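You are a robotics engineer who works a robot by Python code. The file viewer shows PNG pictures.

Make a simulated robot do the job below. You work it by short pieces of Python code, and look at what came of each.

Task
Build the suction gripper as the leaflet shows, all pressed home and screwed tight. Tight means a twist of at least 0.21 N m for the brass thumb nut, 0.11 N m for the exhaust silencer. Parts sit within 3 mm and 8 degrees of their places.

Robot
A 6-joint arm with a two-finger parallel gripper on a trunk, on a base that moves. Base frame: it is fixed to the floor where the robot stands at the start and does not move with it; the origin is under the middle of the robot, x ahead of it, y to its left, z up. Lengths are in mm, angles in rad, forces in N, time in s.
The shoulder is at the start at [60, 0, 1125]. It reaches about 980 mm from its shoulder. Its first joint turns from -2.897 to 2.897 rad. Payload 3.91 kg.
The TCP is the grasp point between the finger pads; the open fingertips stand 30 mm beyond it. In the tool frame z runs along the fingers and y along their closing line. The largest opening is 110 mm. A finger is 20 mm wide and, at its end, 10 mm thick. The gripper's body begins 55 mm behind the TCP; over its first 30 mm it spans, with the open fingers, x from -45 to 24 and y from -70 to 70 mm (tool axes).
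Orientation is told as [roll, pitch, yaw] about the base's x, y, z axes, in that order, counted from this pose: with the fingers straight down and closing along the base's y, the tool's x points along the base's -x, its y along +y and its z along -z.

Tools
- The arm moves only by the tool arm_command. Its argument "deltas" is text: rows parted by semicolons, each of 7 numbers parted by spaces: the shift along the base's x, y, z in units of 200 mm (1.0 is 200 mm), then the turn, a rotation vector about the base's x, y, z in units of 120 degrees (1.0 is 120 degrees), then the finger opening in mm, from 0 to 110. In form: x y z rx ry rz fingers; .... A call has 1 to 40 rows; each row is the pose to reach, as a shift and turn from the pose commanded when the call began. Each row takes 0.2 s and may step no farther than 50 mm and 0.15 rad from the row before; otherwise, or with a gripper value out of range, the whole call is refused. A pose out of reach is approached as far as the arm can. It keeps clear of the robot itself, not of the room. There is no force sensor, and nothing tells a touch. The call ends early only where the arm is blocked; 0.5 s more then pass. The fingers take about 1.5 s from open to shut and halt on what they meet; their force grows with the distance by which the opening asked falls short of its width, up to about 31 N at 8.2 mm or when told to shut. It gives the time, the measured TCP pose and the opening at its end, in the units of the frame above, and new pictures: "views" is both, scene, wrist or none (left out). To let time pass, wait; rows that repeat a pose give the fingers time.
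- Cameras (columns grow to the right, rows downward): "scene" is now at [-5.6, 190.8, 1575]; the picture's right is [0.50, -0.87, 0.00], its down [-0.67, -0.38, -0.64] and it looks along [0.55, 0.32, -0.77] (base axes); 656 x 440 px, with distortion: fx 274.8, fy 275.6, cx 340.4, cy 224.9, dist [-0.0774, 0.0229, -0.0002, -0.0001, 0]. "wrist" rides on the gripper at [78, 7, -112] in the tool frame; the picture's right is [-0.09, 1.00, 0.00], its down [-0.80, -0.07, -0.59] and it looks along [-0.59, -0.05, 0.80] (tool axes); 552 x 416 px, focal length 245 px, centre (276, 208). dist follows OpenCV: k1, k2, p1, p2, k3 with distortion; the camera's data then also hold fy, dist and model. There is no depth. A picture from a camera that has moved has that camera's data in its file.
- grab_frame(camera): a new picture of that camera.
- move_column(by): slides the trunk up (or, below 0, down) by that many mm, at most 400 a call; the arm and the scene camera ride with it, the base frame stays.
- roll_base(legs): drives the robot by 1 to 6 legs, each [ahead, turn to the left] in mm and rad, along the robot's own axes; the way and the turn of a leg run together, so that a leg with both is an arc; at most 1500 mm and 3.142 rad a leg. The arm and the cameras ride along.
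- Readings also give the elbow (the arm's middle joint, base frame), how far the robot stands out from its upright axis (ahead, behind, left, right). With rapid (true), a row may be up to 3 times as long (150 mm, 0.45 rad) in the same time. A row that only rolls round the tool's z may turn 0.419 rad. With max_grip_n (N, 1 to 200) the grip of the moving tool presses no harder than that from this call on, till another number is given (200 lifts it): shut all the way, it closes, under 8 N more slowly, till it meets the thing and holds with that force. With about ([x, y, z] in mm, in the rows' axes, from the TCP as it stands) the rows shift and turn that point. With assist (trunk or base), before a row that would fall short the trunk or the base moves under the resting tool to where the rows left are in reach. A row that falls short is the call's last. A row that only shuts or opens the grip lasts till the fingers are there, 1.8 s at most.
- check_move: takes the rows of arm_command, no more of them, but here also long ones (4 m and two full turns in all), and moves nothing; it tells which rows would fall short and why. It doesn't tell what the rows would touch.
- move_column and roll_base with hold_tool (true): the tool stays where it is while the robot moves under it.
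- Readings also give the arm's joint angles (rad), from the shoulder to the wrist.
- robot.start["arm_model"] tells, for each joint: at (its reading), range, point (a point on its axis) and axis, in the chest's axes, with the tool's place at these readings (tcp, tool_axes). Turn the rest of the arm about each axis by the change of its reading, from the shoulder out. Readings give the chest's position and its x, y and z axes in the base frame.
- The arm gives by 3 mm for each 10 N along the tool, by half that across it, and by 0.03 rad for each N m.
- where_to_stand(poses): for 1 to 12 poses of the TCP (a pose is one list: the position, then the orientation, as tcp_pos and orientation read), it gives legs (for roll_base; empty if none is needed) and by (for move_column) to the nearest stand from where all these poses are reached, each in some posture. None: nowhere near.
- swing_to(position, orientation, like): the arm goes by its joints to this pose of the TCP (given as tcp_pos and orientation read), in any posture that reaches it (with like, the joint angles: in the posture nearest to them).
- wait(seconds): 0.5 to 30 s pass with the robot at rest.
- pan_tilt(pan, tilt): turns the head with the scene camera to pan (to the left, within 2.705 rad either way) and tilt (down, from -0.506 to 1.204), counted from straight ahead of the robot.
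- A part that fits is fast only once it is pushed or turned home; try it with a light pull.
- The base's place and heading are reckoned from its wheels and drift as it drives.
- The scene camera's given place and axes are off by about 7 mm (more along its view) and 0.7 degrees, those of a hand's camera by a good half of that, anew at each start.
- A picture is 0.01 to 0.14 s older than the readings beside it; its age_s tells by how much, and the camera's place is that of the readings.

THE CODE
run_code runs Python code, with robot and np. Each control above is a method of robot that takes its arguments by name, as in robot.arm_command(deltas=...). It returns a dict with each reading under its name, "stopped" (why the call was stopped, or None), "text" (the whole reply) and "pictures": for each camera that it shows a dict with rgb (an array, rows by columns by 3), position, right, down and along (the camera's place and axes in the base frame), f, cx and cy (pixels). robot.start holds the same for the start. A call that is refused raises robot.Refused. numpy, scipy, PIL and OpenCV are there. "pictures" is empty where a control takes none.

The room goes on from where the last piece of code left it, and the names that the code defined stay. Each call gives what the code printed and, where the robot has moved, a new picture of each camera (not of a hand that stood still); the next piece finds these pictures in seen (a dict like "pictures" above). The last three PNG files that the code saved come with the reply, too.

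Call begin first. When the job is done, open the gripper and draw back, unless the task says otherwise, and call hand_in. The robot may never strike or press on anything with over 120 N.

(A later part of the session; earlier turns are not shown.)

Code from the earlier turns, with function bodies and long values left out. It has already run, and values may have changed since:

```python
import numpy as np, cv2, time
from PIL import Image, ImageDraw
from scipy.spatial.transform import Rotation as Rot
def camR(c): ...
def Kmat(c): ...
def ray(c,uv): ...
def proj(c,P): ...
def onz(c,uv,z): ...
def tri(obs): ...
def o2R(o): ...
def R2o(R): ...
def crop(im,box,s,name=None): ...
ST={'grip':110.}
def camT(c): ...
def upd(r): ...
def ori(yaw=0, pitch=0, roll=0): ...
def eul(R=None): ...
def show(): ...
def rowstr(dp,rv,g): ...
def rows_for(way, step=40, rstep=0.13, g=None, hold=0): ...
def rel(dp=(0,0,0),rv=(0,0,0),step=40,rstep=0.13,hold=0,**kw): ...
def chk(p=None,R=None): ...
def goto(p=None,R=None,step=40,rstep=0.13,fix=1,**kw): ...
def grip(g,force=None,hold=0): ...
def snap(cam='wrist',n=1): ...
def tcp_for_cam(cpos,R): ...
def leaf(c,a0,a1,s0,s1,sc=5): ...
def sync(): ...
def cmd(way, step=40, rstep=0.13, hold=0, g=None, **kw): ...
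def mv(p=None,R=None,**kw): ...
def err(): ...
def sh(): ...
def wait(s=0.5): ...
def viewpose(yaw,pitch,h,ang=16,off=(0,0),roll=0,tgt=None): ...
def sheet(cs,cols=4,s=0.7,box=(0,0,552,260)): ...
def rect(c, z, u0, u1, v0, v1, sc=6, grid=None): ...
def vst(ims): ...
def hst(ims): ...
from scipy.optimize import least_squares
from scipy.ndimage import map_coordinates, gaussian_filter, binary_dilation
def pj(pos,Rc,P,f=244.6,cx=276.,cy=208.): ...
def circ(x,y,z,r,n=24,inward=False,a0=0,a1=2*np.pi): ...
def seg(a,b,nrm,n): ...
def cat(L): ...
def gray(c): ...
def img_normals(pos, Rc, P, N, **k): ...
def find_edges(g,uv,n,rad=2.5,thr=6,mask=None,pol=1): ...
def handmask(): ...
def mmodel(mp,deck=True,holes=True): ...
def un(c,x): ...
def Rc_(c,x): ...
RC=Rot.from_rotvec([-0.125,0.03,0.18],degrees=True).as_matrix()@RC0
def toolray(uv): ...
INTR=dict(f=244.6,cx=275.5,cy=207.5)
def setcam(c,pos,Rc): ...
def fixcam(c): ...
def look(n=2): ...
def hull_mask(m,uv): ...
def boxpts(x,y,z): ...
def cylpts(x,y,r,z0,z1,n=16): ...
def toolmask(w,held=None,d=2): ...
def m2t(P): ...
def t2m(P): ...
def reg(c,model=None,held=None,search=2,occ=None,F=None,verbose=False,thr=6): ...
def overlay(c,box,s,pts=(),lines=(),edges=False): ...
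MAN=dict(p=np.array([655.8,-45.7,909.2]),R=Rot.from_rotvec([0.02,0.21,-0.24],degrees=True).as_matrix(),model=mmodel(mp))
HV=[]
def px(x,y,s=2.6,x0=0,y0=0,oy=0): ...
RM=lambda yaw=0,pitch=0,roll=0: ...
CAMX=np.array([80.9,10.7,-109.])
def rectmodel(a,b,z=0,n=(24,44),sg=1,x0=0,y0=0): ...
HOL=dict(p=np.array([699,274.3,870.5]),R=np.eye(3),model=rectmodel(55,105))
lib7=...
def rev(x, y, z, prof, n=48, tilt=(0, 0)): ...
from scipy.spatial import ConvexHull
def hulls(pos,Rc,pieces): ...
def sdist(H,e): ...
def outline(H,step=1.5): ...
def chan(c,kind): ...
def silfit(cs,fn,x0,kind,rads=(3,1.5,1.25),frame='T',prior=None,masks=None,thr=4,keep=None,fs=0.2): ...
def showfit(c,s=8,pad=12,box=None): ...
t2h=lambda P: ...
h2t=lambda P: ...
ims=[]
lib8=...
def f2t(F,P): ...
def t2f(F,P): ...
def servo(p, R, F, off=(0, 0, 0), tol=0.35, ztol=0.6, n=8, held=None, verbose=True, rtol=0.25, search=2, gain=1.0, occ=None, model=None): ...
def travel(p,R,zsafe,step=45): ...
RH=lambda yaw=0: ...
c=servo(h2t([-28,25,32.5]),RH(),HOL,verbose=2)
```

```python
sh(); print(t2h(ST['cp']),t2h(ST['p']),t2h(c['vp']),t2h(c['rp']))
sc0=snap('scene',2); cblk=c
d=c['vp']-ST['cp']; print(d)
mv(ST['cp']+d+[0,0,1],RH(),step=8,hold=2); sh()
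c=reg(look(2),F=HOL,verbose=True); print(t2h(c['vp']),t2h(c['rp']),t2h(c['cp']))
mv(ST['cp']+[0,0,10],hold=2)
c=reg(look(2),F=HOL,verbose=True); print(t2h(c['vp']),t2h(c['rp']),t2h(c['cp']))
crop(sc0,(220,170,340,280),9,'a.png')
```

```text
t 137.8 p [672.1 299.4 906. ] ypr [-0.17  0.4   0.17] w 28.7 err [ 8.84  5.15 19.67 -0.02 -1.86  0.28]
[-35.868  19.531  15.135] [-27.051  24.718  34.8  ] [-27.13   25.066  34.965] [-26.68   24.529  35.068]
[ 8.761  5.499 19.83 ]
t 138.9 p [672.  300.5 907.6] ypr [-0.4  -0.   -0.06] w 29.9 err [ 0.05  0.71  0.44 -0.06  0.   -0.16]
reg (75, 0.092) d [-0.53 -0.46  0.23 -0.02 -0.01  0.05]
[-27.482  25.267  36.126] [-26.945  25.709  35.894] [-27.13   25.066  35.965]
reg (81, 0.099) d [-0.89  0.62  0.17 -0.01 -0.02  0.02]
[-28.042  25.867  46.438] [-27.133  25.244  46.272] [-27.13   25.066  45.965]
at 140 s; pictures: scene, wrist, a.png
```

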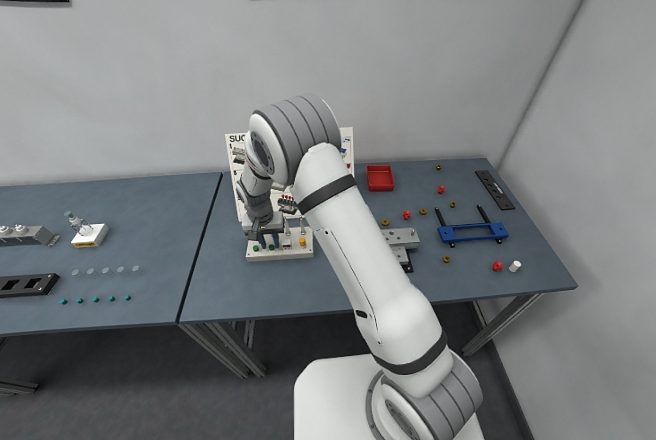

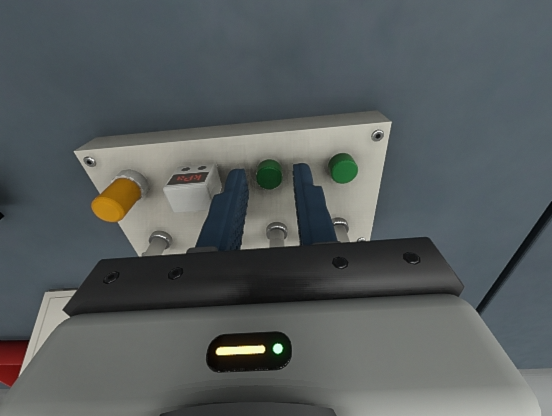

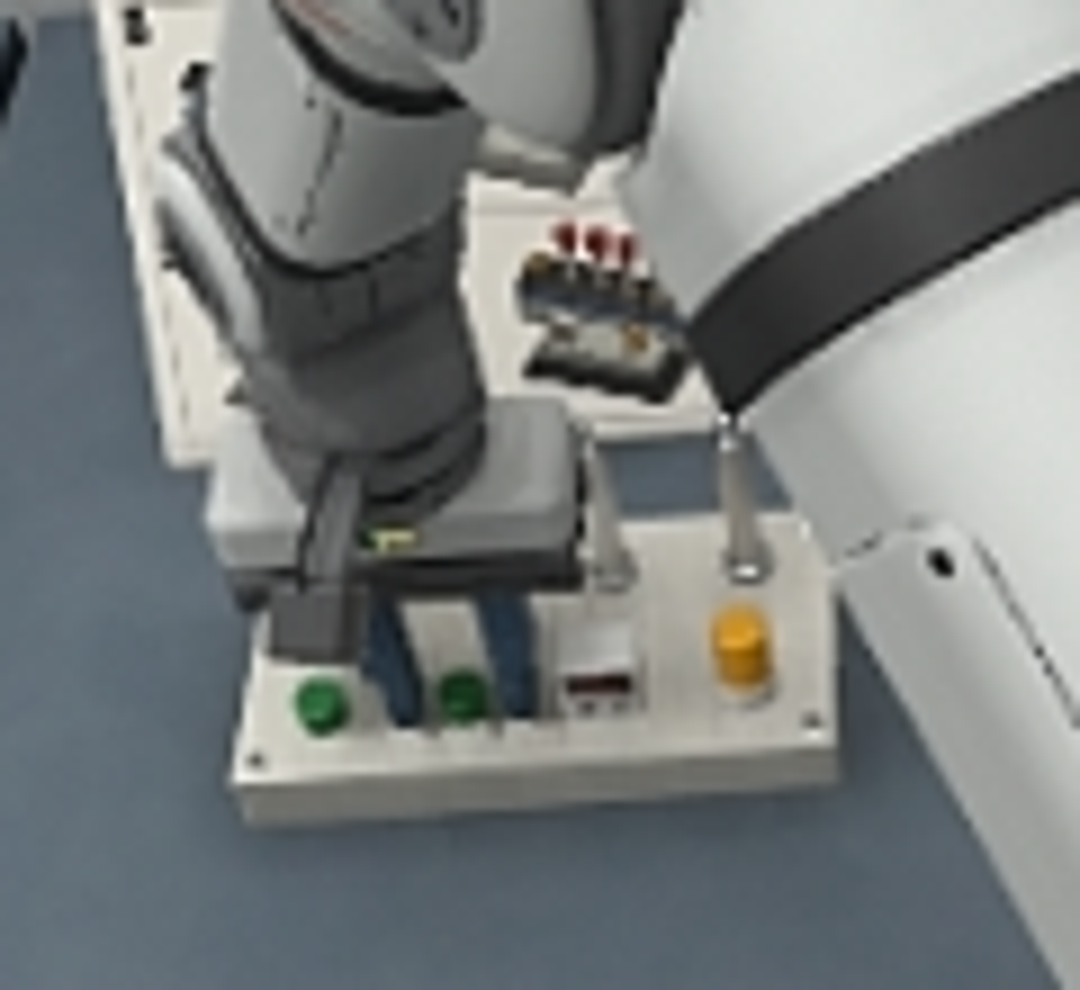

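```python
def toolpt(uv,x=None,y=None,z=None):
    d=toolray(uv); k,v=[(i,a) for i,a in enumerate((x,y,z)) if a is not None][0]
    return CAMX+d*(v-CAMX[k])/d[k]
for uv in [(503,436),(455,440),(435,475),(422,530),(380,542),(350,640),(310,750),(272,755),(690,418),(745,418),(765,470),(770,503),(805,507),(820,590),(862,722)]:
    print(uv,toolpt(px(*uv,s=4,x0=120,y0=60),x=10).round(1))
for uv in [(146,548),(338,530),(190,650)]:
    o,d=ray(cblk,px(*uv,s=4,x0=120,y0=60)); print([t2h(o+d*(871.2+z-o[2])/d[2]).round(1) for z in (26,30,34)])
F={'sTL':[(310,388),(316,1060)],'sTR':[(388,382),(391,1054)],'sFL':[(299,333),(304,1015)]}
for k,v in F.items():
    P_,r_=tri([(HV[i],px(*uv,s=3,x0=130,oy=660*i)) for i,uv in enumerate(v)]); print(k,t2h(P_),r_)
P_,r_=tri([(HV[0],px(310,388,s=3,x0=130)),(HV[1],px(316,1060,s=3,x0=130,oy=660)),(cblk,px(190,650,s=4,x0=120,y0=60)),(HV[2],px(644,248)),(HV[3],px(667,1054,oy=650))]); print(t2h(P_),r_)
crop(cblk,(170,140,380,270),7,'a.png')
```

```text
(503, 436) [ 10.  -14.9  32.1]
(455, 440) [ 10.  -22.7  32.1]
(435, 475) [ 10.  -24.2  21.1]
(422, 530) [ 10.  -23.7   5.6]
(380, 542) [ 10.  -29.1   3.3]
(350, 640) [ 10.  -28.5 -18. ]
(310, 750) [ 10.  -28.6 -36.2]
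(272, 755) [ 10.  -32.6 -36.6]
(690, 418) [10.  15.2 32.9]
(745, 418) [10.  23.7 31.3]
(765, 470) [10.  24.9 14.5]
(770, 503) [10.  24.5  5.5]
(805, 507) [10.  29.   3.7]
(820, 590) [ 10.   27.9 -15. ]
(862, 722) [ 10.   28.5 -37.5]
[array([-35.7, -39.9,  26. ]), array([-38.2, -37.3,  30. ]), array([-40.7, -34.7,  34. ])]
[array([-36.1, -11.5,  26. ]), array([-38.6,  -9.9,  30. ]), array([-41.1,  -8.3,  34. ])]
[array([-16.4, -40.4,  26. ]), array([-19.5, -37.8,  30. ]), array([-22.7, -35.2,  34. ])]
sTL [-19.339 -37.307  29.269] [array([ 0., -0.]), array([-0.,  0.])]
sTR [-19.197 -11.204  29.454] [array([-0.3,  0. ]), array([ 0.3, -0. ])]
sFL [-37.151 -37.364  29.081] [array([ 0.2, -0. ]), array([-0.2,  0. ])]
[-19.413 -37.467  29.63 ] [array([-0.2,  0.1]), array([-0.2,  0.2]), array([ 0.8, -0.3]), array([0.1, 0.1]), array([-0.2,  0. ])]
at 140 s; pictures: a.png
```

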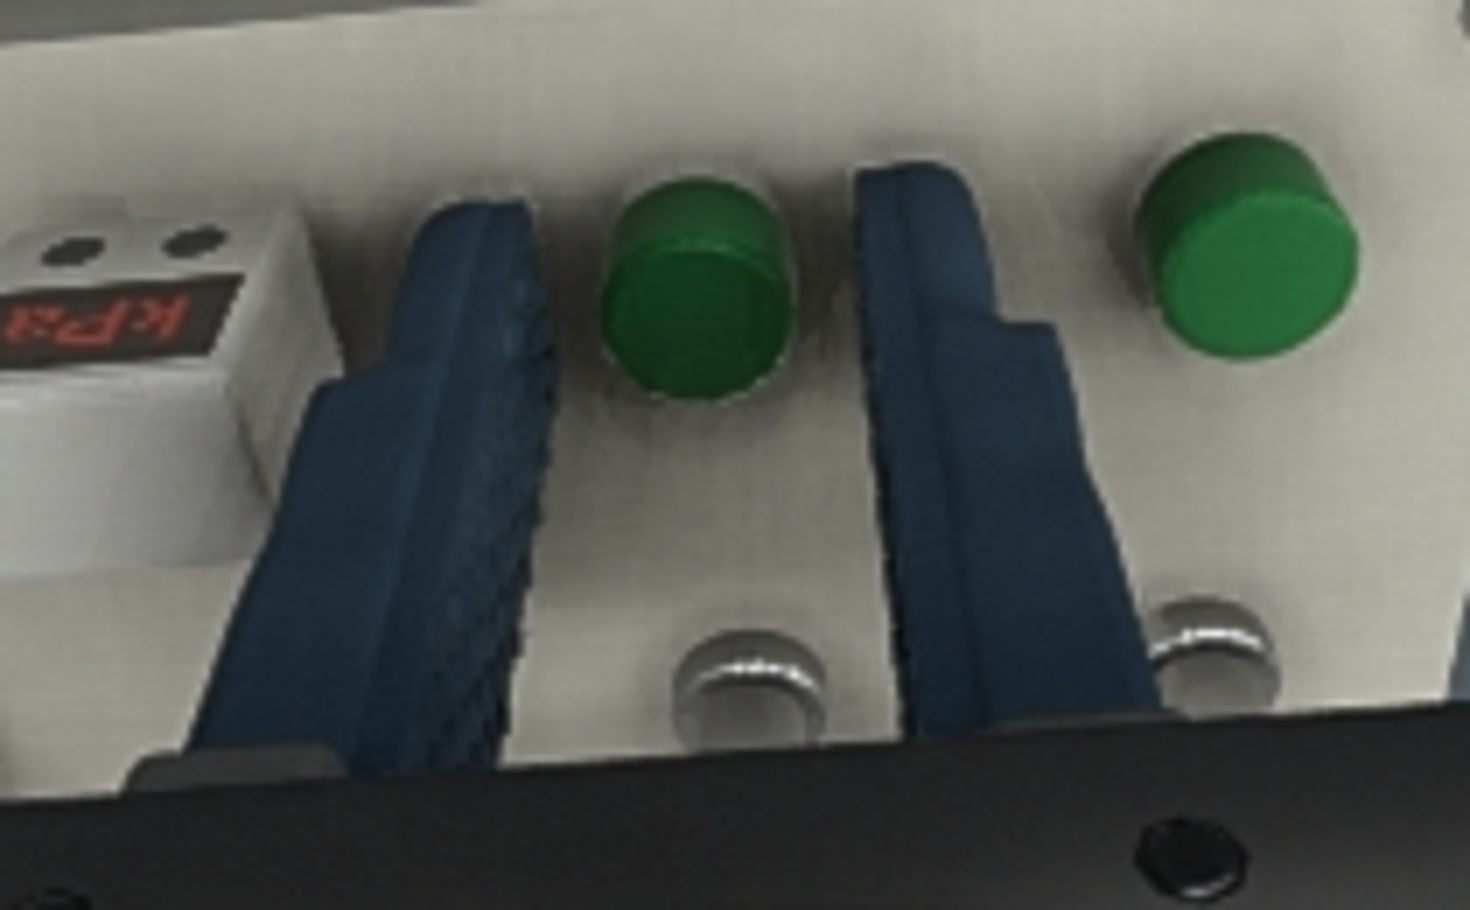

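```python
CAMX=np.array([80.9,10.7,-114.]); MAN['p'][2]=911.7; HOL['p'][2]=876.2
lib8=lib8.replace("""        if np.linalg.norm(e)>8: print('servo: big error',e); break
""","""        if np.linalg.norm(e)>8: print('servo: big error',e); break
        lag=c['rp']-ST['cp']
        if i==0: lag0=lag
        if np.linalg.norm(lag)>6 or lag[2]>3.3 or (np.linalg.norm(lag)>3.5 and np.linalg.norm(lag)>np.linalg.norm(lag0)+1): print('servo: arm does not follow, contact?',lag.round(2)); break
""")
open('lib8.py','w').write(lib8); exec(lib8)
c=servo(h2t([-28,25,42]),RH(),HOL,verbose=2,tol=0.5)
mv(ST['cp']-[0,0,9],step=5,hold=2)
c=servo(h2t([-28,25,32.5]),RH(),HOL,verbose=2,tol=0.45)
print(t2h(c['vp']),t2h(c['cp']))
overlay(c,(120,60,440,260),4,edges=True).save('a.png')
```

```text
e [ 0.04 -0.86  0.56] 0.19 (81, 0.097)
  e [-0.34 -0.06  0.61] 0.19 (81, 0.091)
  e [-0.33 -0.07  0.68] 0.18 (81, 0.096)
  e [-0.32 -0.08  0.74] 0.18 (81, 0.087)
  e [ 0.43 -1.24 -0.02] 0.18 (81, 0.106)
  e [ 0.35 -0.21  0.12] 0.16 (81, 0.094)
servo 5 e [ 0.35 -0.21  0.12] ang 0.16 (81, 0.094)
  e [-0.04 -0.38  0.09] 0.22 (76, 0.088)
servo 0 e [-0.04 -0.38  0.09] ang 0.22 (76, 0.088)
[-27.965  25.377  32.408] [-27.489  23.445  33.774]
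at 144 s; pictures: scene, wrist, a.png
```

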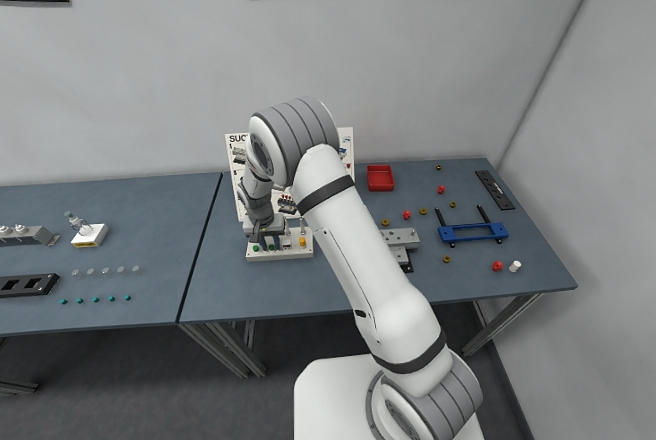

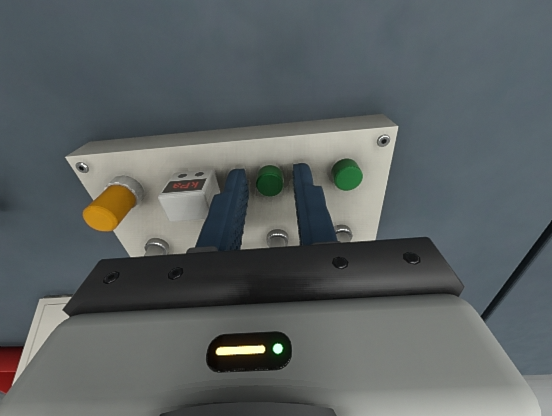

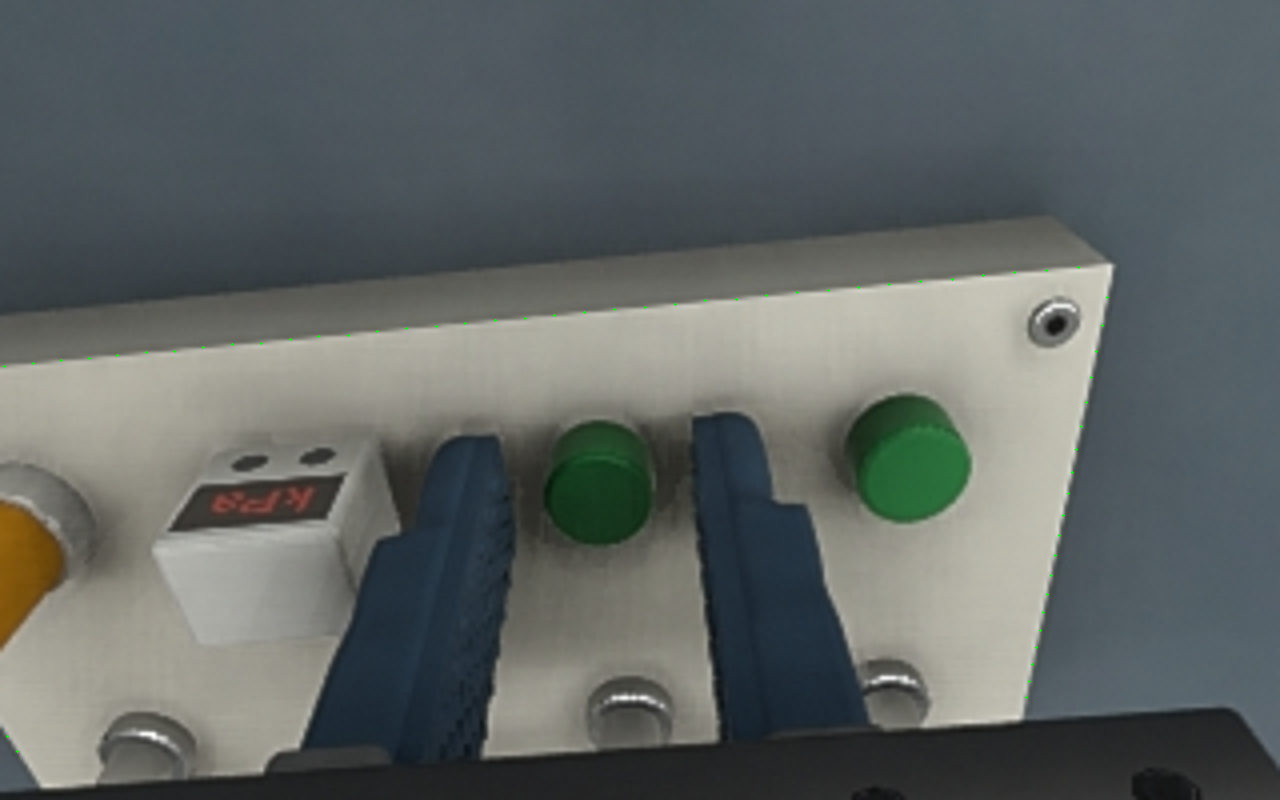

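```python
grip(0,hold=2); print(ST['w'])
c1=reg(look(2),F=HOL,verbose=True); print(t2h(c1['vp']))
off=c1['vR'].T@(h2t([-28,25,0])-c1['vp']); print('head underside in tool',off)
mv(ST['cp']+[0,0,30],step=4,hold=2); c2=reg(look(2),F=HOL,verbose=True); print(ST['w'])
def tooloverlay(c,box,s,pcs):
    I=crop(c,box,s); d=ImageDraw.Draw(I)
    for p in pcs:
        for uv in pj(CAMX,RC,p,**INTR): x,y=(uv+.5-box[:2])*s; d.ellipse([x-1,y-1,x+1,y+1],fill=(255,255,0))
    return I
pcs=[circ(off[0],off[1],off[2]-12,8,24)[0],circ(off[0],off[1],off[2],8.5,24)[0],circ(off[0],off[1],off[2]+14,7,24)[0]]
hst([crop(c1,(235,130,305,210),7),crop(c2,(235,130,305,210),7),tooloverlay(c2,(235,130,305,210),7,pcs)]).save('a.png')
```

```text
16.4
reg (76, 0.102) d [-0.37 -0.65  0.17 -0.01 -0.02  0.02]
[-27.892  25.267  33.45 ]
head underside in tool [ 0.101 -0.263 33.45 ]
reg (104, 0.108) d [-0.86 -0.59 -0.47 -0.01 -0.07  0.05]
16.4
at 148 s; pictures: scene, wrist, a.png
```

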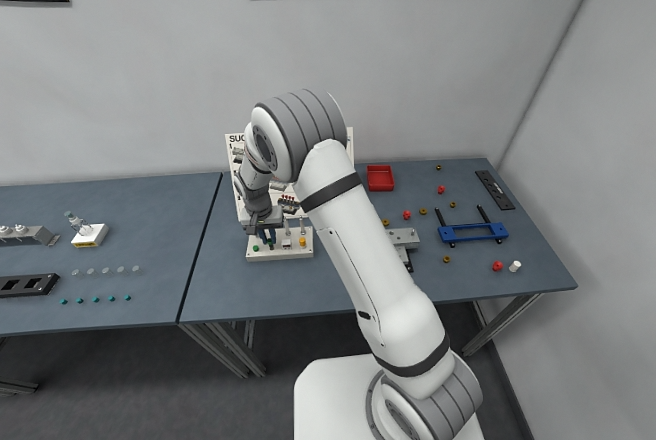

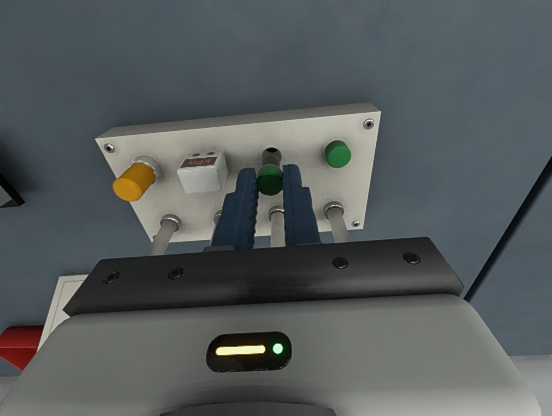

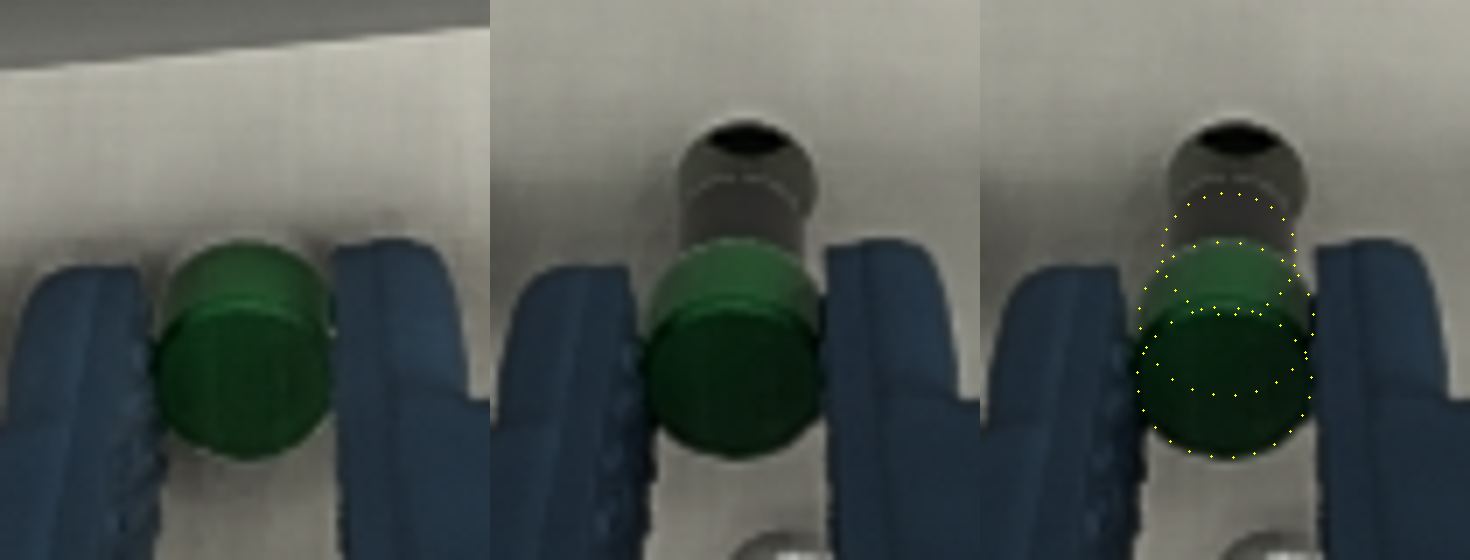

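```python
MAN['occ']=[cylpts(0,99,5,0,32),cylpts(0,-99,5,0,32)]
held=[cylpts(0,0,9.5,20,53)]
tip=np.array([0.1,0,51.5])
tgt=np.array([11.9,36,0])
travel(m2t(tgt+[0,0,tip[2]+12]),RM(),1005)
c=servo(m2t(tgt+[0,0,5]),RM(),MAN,off=tip,held=held,search=4,verbose=2) if False else None
c=servo(m2t(tgt+[0,0,11]),RM(),MAN,off=tip,held=held,search=4,verbose=2,tol=0.6,ztol=1)
mv(ST['cp']-[0,0,7],hold=2)
c=servo(m2t(tgt+[0,0,4]),RM(),MAN,off=tip,held=held,verbose=2,ztol=1)
overlay(c,(200,110,340,210),9,pts=[m2t(circ(*tgt,7.4,30)[0])]).save('a.png')
```

```text
e [ 1.19  1.98 -1.29] 0.29 (301, 0.129)
  e [ 0.05 -0.58 -0.18] 0.29 (301, 0.123)
servo 1 e [ 0.05 -0.58 -0.18] ang 0.29 (301, 0.123)
  e [-0.21 -1.61 -0.11] 0.27 (297, 0.119)
  e [-0.4  -0.97  0.18] 0.33 (294, 0.125)
  e [ 0.65 -0.99  0.49] 0.59 (295, 0.132)
  e [ 0.27  0.26 -0.24] 0.28 (293, 0.114)
  e [-0.71  0.26 -0.01] 0.26 (293, 0.121)
  e [-0.92 -0.09  0.29] 0.44 (291, 0.122)
  e [-0.02  1.14  0.51] 0.3 (290, 0.143)
  e [-0.33 -0.18 -0.3 ] 0.33 (291, 0.124)
  e [ 0.55  0.09 -0.09] 0.43 (294, 0.122)
servo 8 e [ 0.55  0.09 -0.09] ang 0.43 (294, 0.122)
at 158 s; pictures: scene, wrist, a.png
```

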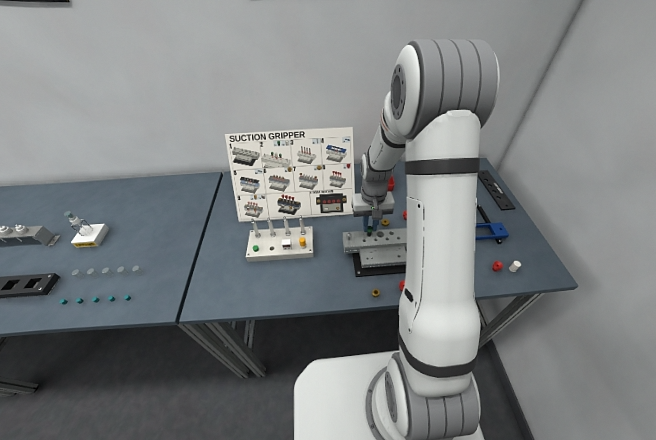

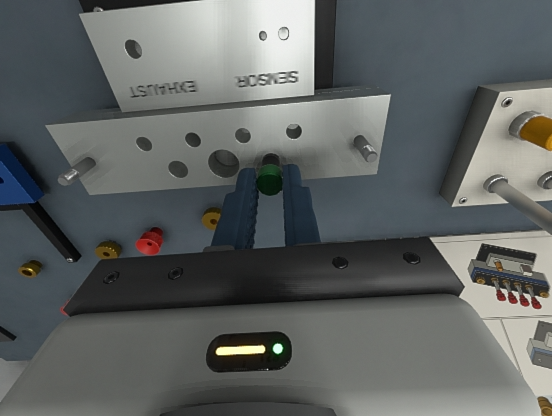

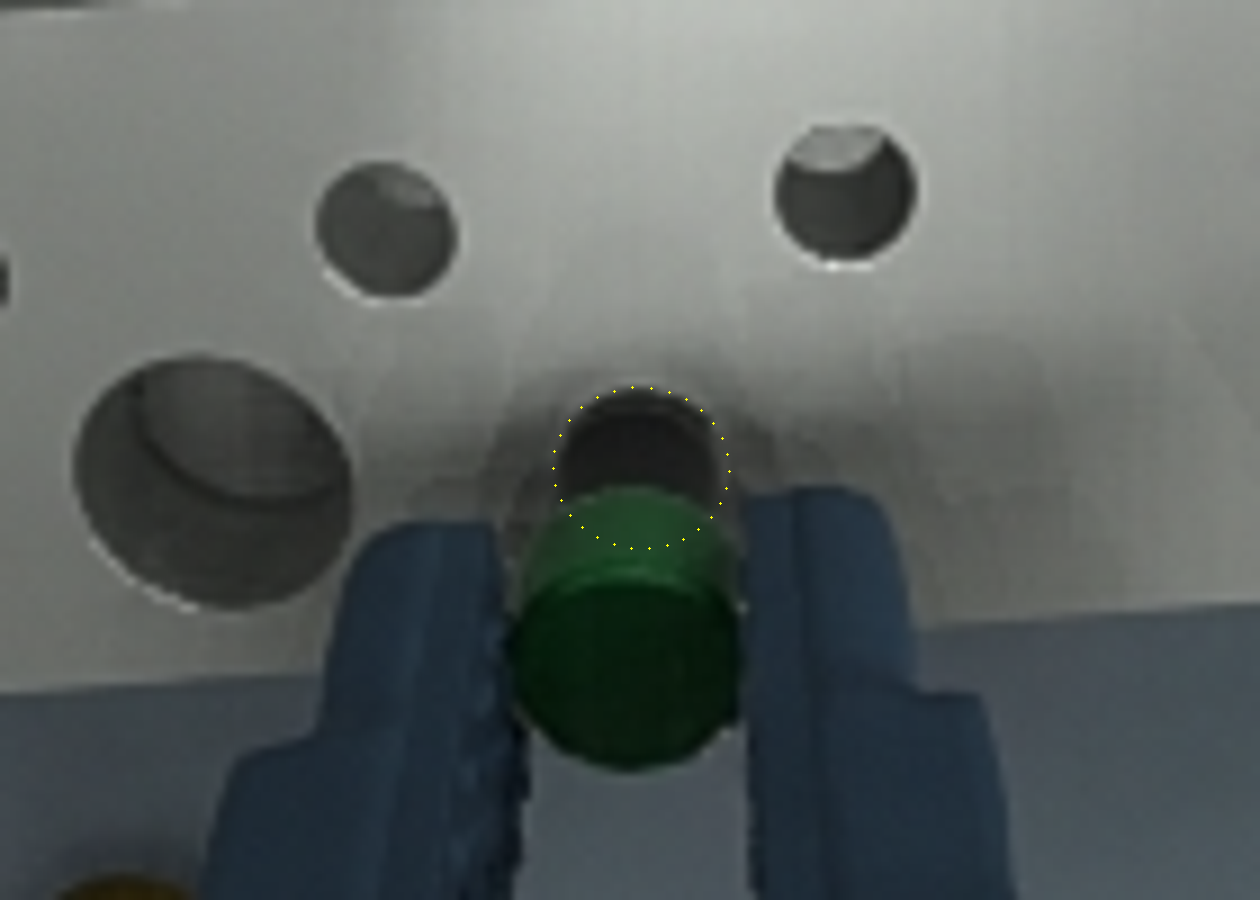

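```python
lib9=r'''
def state(F,tip,held=None,**k):
    c=reg(look(1),F=F,held=held,**k); c['tip']=t2f(F,c['vp']+c['vR']@tip); c['lag']=c['tip']-t2f(F,ST['cp']+ST['cR']@tip); return c
def descend(F,xy,tip,zend,held=None,step=1.5,maxlag=2.5,lat=0.5,latmax=1.5,n=40,lag0=None,verbose=True,**k):
    # lower the tool point 'tip' along F's z to zend; stops when the arm gives by maxlag (3 mm = 10 N)
    c=state(F,tip,held,**k); lag0=c['lag'].copy() if lag0 is None else np.array(lag0,float); acc=np.zeros(2)
    for i in range(n):
        dl=c['lag']-lag0; e=np.array(xy[:2])-c['tip'][:2]
        if verbose: print('  tip',c['tip'].round(2),'give',dl.round(2),'w',ST['w'],c['fit'][0])
        if c['tip'][2]<=zend: c['why']='reached'; break
        if dl[2]>=maxlag: c['why']='contact'; break
        if np.hypot(*dl[:2])>5: c['why']='side'; break
        na=np.clip(acc+lat*e,-latmax,latmax); d=na-acc; acc=na
        s=min(step,c['tip'][2]-zend+0.5,maxlag-dl[2]+0.6)
        r=mv(ST['cp']+F['R']@np.r_[d,-s],hold=2); c=state(F,tip,held,**k)
        if r.get('stopped'): c['why']='stopped'; break
    else: c['why']='n'
    c['lag0']=lag0; c['give']=c['lag']-lag0
    print('descend',c['why'],'tip',c['tip'].round(2),'give',c['give'].round(2))
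    return c
'''
open('lib9.py','w').write(lib9); exec(lib9)
lib8=lib8.replace('rtol=0.25','rtol=0.45'); open('lib8.py','w').write(lib8); exec(lib8)
c=descend(MAN,tgt,tip,-18,held); print(c['lag0'])
overlay(c,(200,110,340,210),9,pts=[m2t(circ(*tgt,8.5,30)[0])]).save('a.png')
```

```text
tip [11.35 35.9   4.09] give [0. 0. 0.] w 16.4 294
  tip [11.49 35.98  2.81] give [-0.13  0.03  0.22] w 16.4 294
  tip [11.69 36.01  2.57] give [-0.14  0.05  1.48] w 16.4 294
  tip [11.79 36.06  0.16] give [-0.14  0.1   0.57] w 16.4 288
  tip [12.26 36.12 -1.76] give [0.27 0.2  0.16] w 16.4 288
  tip [12.06 36.19 -2.83] give [0.25 0.33 0.58] w 16.4 288
  tip [12.   36.2  -4.53] give [0.28 0.43 0.38] w 16.4 287
  tip [12.01 36.19 -4.73] give [0.34 0.52 1.68] w 16.4 287
  tip [11.99 36.21 -6.86] give [0.37 0.63 0.98] w 16.4 288
  tip [11.94 36.21 -9.03] give [0.37 0.74 0.3 ] w 16.4 285
  tip [ 11.93  36.19 -10.18] give [0.38 0.83 0.65] w 16.4 284
  tip [ 11.96  36.21 -11.23] give [0.42 0.94 1.1 ] w 16.4 284
  tip [ 11.94  36.18 -11.55] give [0.43 1.02 2.29] w 16.4 285
  tip [ 11.95  36.17 -12.13] give [0.46 1.09 2.52] w 16.4 283
descend contact tip [ 11.95  36.17 -12.13] give [0.46 1.09 2.52]
[-0.426 -0.067 -0.151]
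at 167 s; pictures: scene, wrist, a.png
```

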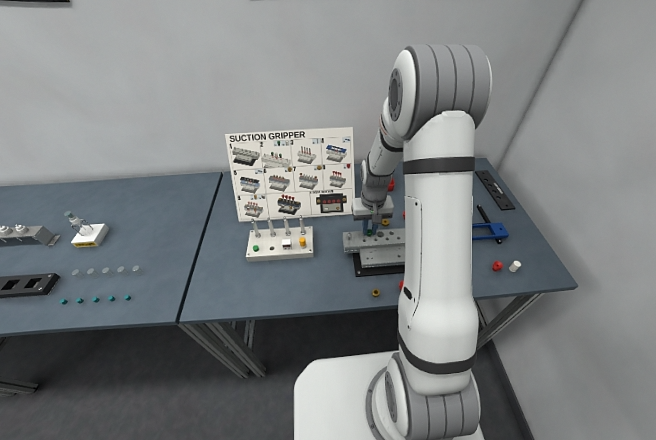

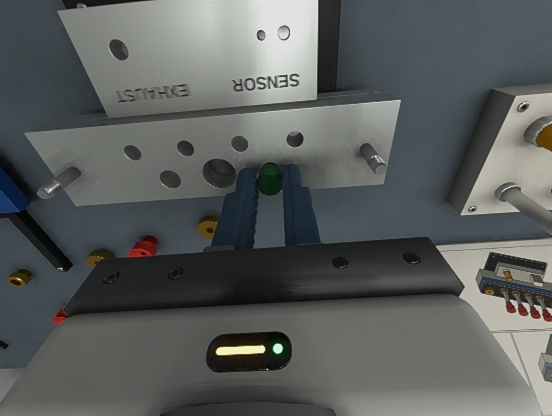

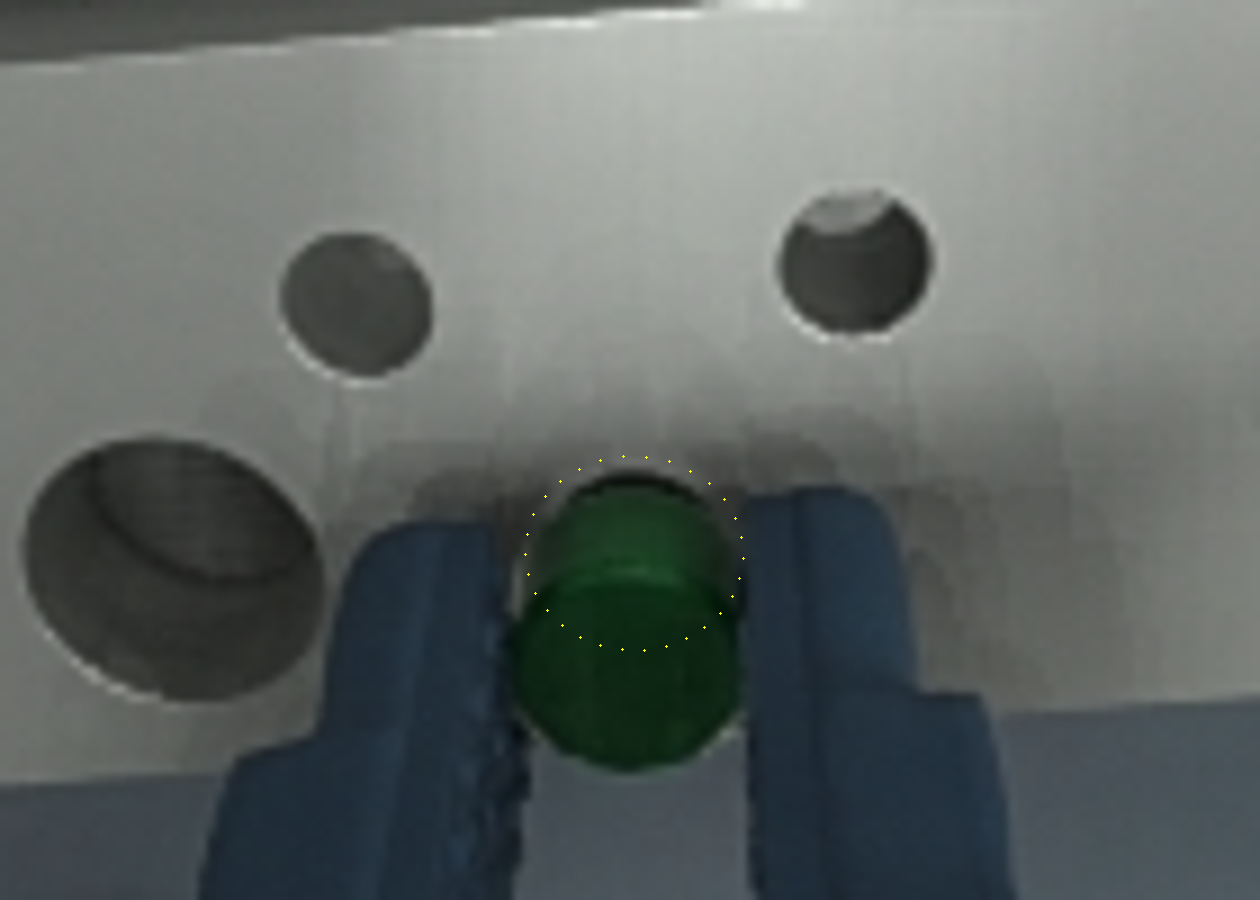

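```python
c=descend(MAN,tgt,tip,-20.5,held,maxlag=7.5,lag0=c['lag0'],lat=0)
overlay(c,(200,110,340,210),9,pts=[m2t(circ(*tgt,8.5,30)[0])]).save('a.png')
```

```text
tip [ 11.95  36.17 -12.13] give [0.46 1.09 2.52] w 16.4 283
  tip [ 11.94  36.19 -12.34] give [0.45 1.12 3.81] w 16.4 285
  tip [ 11.93  36.18 -13.41] give [0.45 1.11 4.24] w 16.4 284
  tip [ 11.94  36.19 -15.31] give [0.45 1.12 3.84] w 16.4 280
  tip [ 11.93  36.19 -17.5 ] give [0.44 1.12 3.14] w 16.4 280
  tip [ 11.94  36.19 -17.92] give [0.45 1.11 4.23] w 16.4 281
  tip [ 11.97  36.18 -17.94] give [0.48 1.11 5.71] w 16.4 281
  tip [ 11.97  36.17 -17.95] give [0.48 1.1  7.2 ] w 16.4 281
  tip [ 11.97  36.18 -17.95] give [0.48 1.11 8.1 ] w 16.4 281
descend contact tip [ 11.97  36.18 -17.95] give [0.48 1.11 8.1 ]
at 173 s; pictures: scene, wrist, a.png
```

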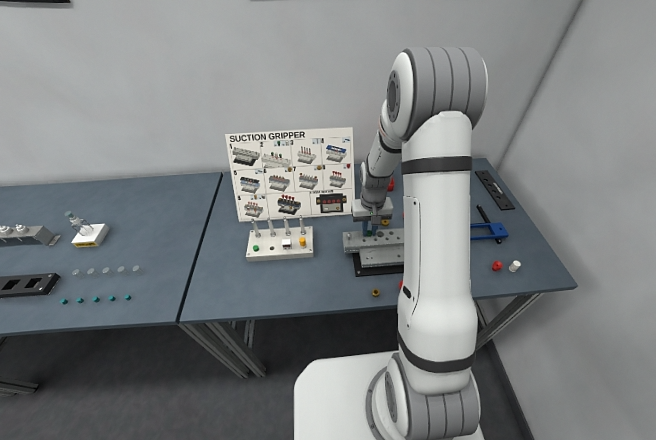

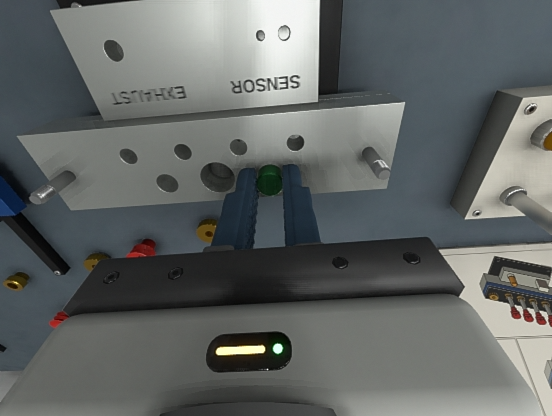

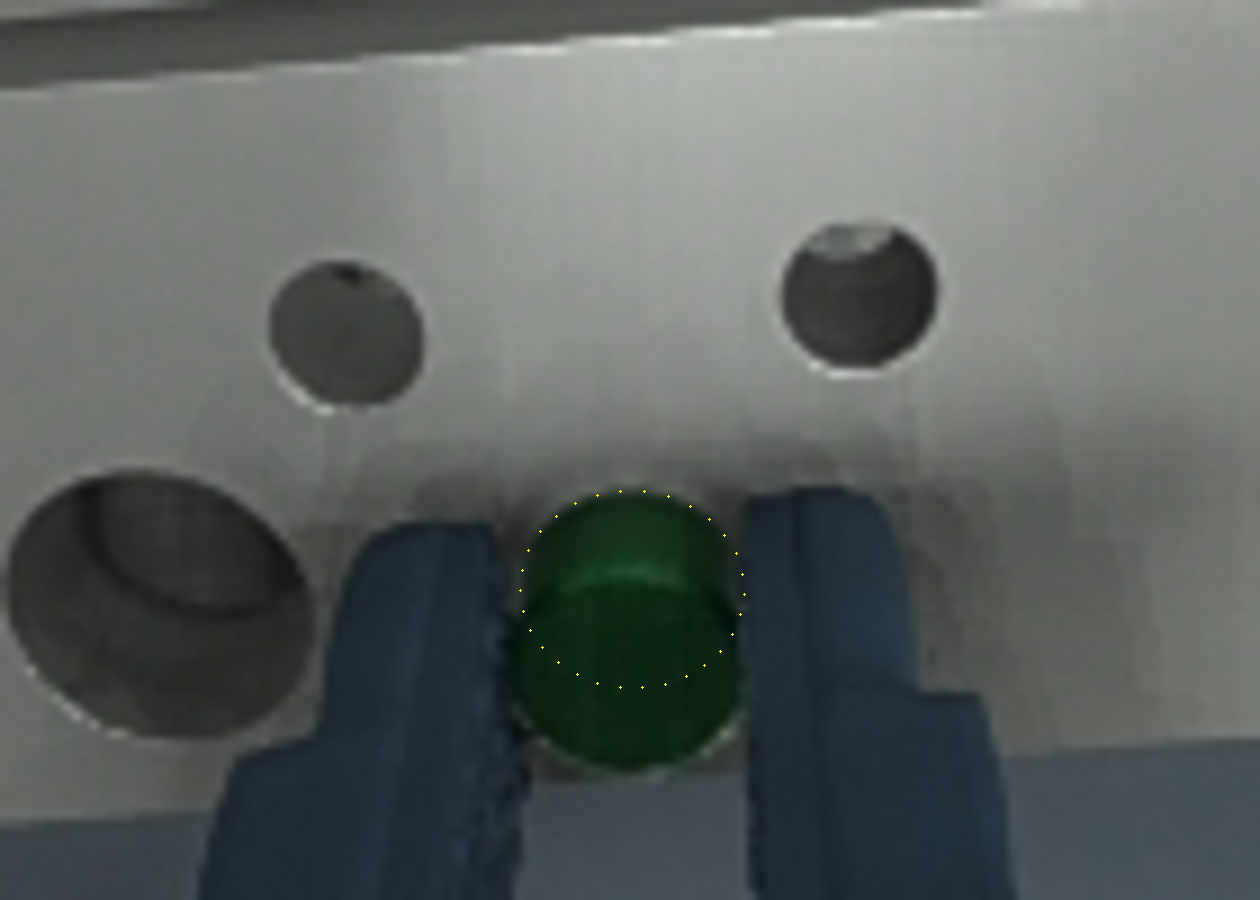

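```python
lib10=r'''
def relax(F,c,dz=0.):
    mv(ST['cp']+F['R']@(c['lag']-c['lag0']+[0,0,dz]),step=4,hold=2)
def pulltest(F,c,tip,held,d=2.0,**k):
    z0=c['tip'][2]; relax(F,c,d); c2=state(F,tip,held,**k); c2['lag0']=c['lag0']
    print('pull: rose',round(c2['tip'][2]-z0,2),'give',(c2['lag']-c['lag0']).round(2)); return c2
'''
open('lib10.py','w').write(lib10); exec(lib10)
c=pulltest(MAN,c,tip,held)
relax(MAN,c,-1); grip(25,hold=1); mv(ST['cp']+[0,0,40],step=10,hold=1)
c=reg(look(2)); crop(c,(160,80,400,220),6,'a.png')
MAN['occ'].append(cylpts(11.9,36,9,0,12))
grip(30)
travel(h2t([-28,75,55]),RH(),1005)
c=servo(h2t([-28,75,52]),RH(),HOL,search=4,tol=0.7,ztol=1)
mv(ST['cp']-[0,0,17],step=8,hold=2)
c=servo(h2t([-28,75,32.5]),RH(),HOL,verbose=2,tol=0.5)
```

```text
pull: rose 0.07 give [-0.05  0.01 -1.93]
servo 2 e [-0.56  0.25  0.26] ang 0.37 (68, 0.081)
  e [ 0.21  0.93 -2.79] 0.37 (67, 0.087)
  e [-0.9  -0.51 -0.18] 0.38 (64, 0.073)
  e [ 0.04 -0.8   0.53] 0.4 (63, 0.097)
  e [-0.04  0.46  0.68] 0.35 (64, 0.095)
  e [-0.87  0.01  0.16] 0.35 (63, 0.087)
  e [-0.76 -0.02  0.21] 0.34 (63, 0.11)
  e [ 0.09 -0.01 -0.41] 0.36 (64, 0.066)
servo 6 e [ 0.09 -0.01 -0.41] ang 0.36 (64, 0.066)
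at 188 s; pictures: scene, wrist, a.png
```

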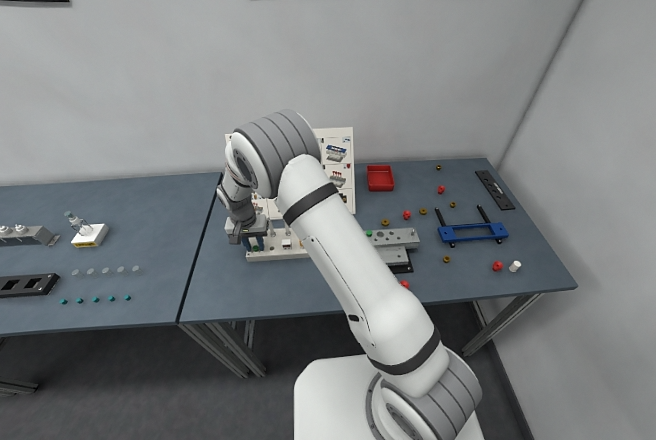

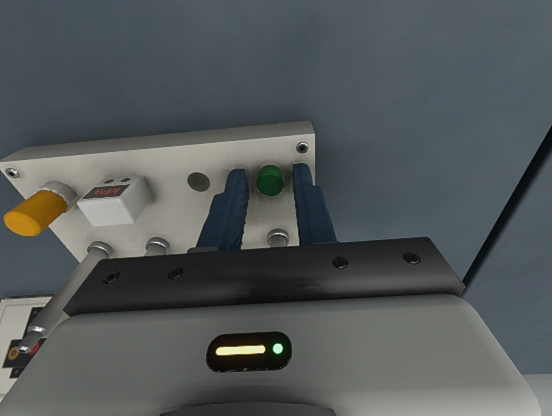

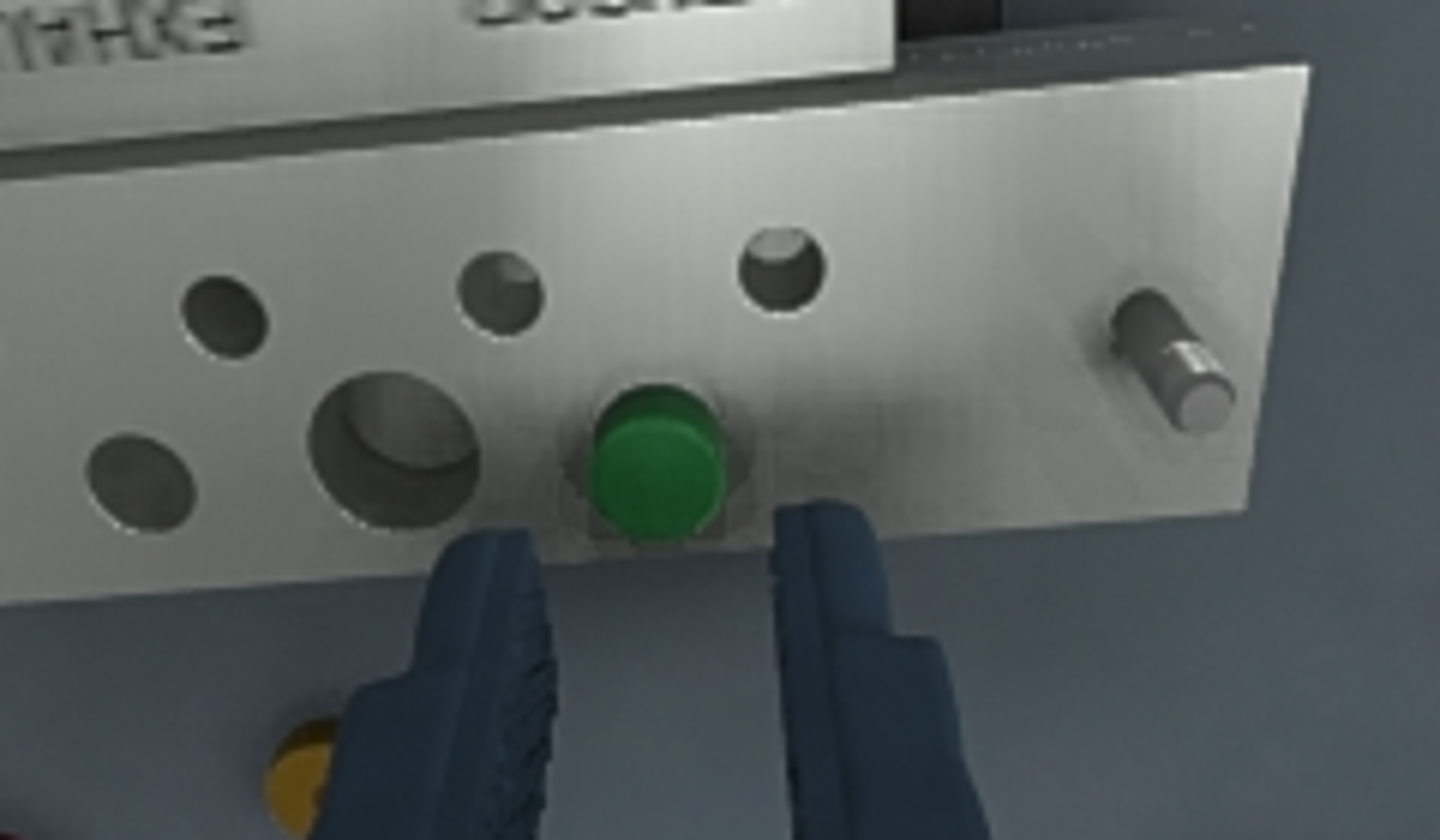

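```python
grip(0,hold=2); print(ST['w'])
c1=reg(look(2),F=HOL,verbose=True)
off=c1['vR'].T@(h2t([-28,75,0])-c1['vp']); print('head underside in tool',off)
mv(ST['cp']+[0,0,30],step=4,hold=2); c2=look(2); print(ST['w'])
tip=off+[0,0,18]; tip[1]=0
pcs=[circ(off[0],0,off[2]-12,8,24)[0],circ(off[0],0,off[2],8.5,24)[0],circ(*tip,6.5,24)[0]]
hst([crop(c1,(235,130,305,210),7),crop(c2,(235,130,305,210),7),tooloverlay(c2,(235,130,305,210),7,pcs)]).save('a.png')
assert 15<ST['w']<18
tgt=np.array([11.9,-36,0])
travel(m2t(tgt+[0,0,tip[2]+12]),RM(),1005)
c=servo(m2t(tgt+[0,0,11]),RM(),MAN,off=tip,held=held,search=4,tol=0.8,ztol=1)
mv(ST['cp']-[0,0,7],hold=2)
c=servo(m2t(tgt+[0,0,3.5]),RM(),MAN,off=tip,held=held,ztol=1,tol=0.45)
c=descend(MAN,tgt,tip,-12,held,maxlag=3)
if c['tip'][2]<-8: c=descend(MAN,tgt,tip,-20.5,held,maxlag=7.5,lag0=c['lag0'],lat=0)
overlay(c,(200,110,340,210),9,pts=[m2t(circ(*tgt,8.5,30)[0])]).save('b.png')
```

```text
16.5
reg (67, 0.086) d [-0.1   0.02 -0.65 -0.   -0.03  0.  ]
head underside in tool [ 0.153  0.064 32.751]
16.5
servo 4 e [ 0.27  0.65 -0.41] ang 0.38 (258, 0.088)
servo 6 e [0.02 0.08 0.03] ang 0.39 (255, 0.099)
  tip [ 11.88 -36.08   3.47] give [0. 0. 0.] w 16.5 255
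  tip [ 12.24 -36.     2.33] give [0.35 0.03 0.35] w 16.5 251
  tip [ 11.71 -35.9    0.91] give [-0.01  0.13  0.43] w 16.5 253
  tip [ 11.9  -35.87  -0.6 ] give [0.08 0.22 0.43] w 16.5 252
  tip [ 12.22 -35.86  -2.15] give [0.41 0.29 0.37] w 16.5 254
  tip [ 11.91 -35.84  -3.13] give [0.26 0.37 0.9 ] w 16.5 252
  tip [ 11.9  -35.95  -4.4 ] give [0.25 0.35 1.12] w 16.5 252
  tip [ 11.93 -35.95  -5.22] give [0.29 0.38 1.81] w 16.5 252
  tip [ 11.95 -35.95  -6.82] give [0.32 0.4  1.71] w 16.5 252
  tip [ 11.93 -35.95  -9.23] give [0.33 0.43 0.8 ] w 16.5 252
  tip [ 11.91 -35.93 -10.5 ] give [0.32 0.48 1.02] w 16.5 253
  tip [ 11.91 -35.88 -11.11] give [0.33 0.56 1.92] w 16.5 251
  tip [ 11.91 -35.91 -11.93] give [0.33 0.59 2.49] w 16.5 251
  tip [ 11.91 -35.89 -12.32] give [0.34 0.66 2.67] w 16.5 251
descend reached tip [ 11.91 -35.89 -12.32] give [0.34 0.66 2.67]
  tip [ 11.91 -35.89 -12.32] give [0.34 0.66 2.67] w 16.5 251
  tip [ 11.92 -35.91 -12.51] give [0.34 0.63 3.97] w 16.5 252
  tip [ 11.94 -35.91 -14.75] give [0.37 0.63 3.24] w 16.5 250
  tip [ 11.92 -35.92 -16.84] give [0.34 0.63 2.65] w 16.5 248
  tip [ 11.93 -35.91 -17.73] give [0.35 0.63 3.26] w 16.5 249
  tip [ 11.93 -35.92 -17.71] give [0.36 0.63 4.78] w 16.5 248
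  tip [ 11.94 -35.92 -17.73] give [0.36 0.63 6.26] w 16.5 247
  tip [ 11.95 -35.91 -17.73] give [0.37 0.63 7.75] w 16.5 248
descend contact tip [ 11.95 -35.91 -17.73] give [0.37 0.63 7.75]
at 217 s; pictures: scene, wrist, a.png, b.png
```

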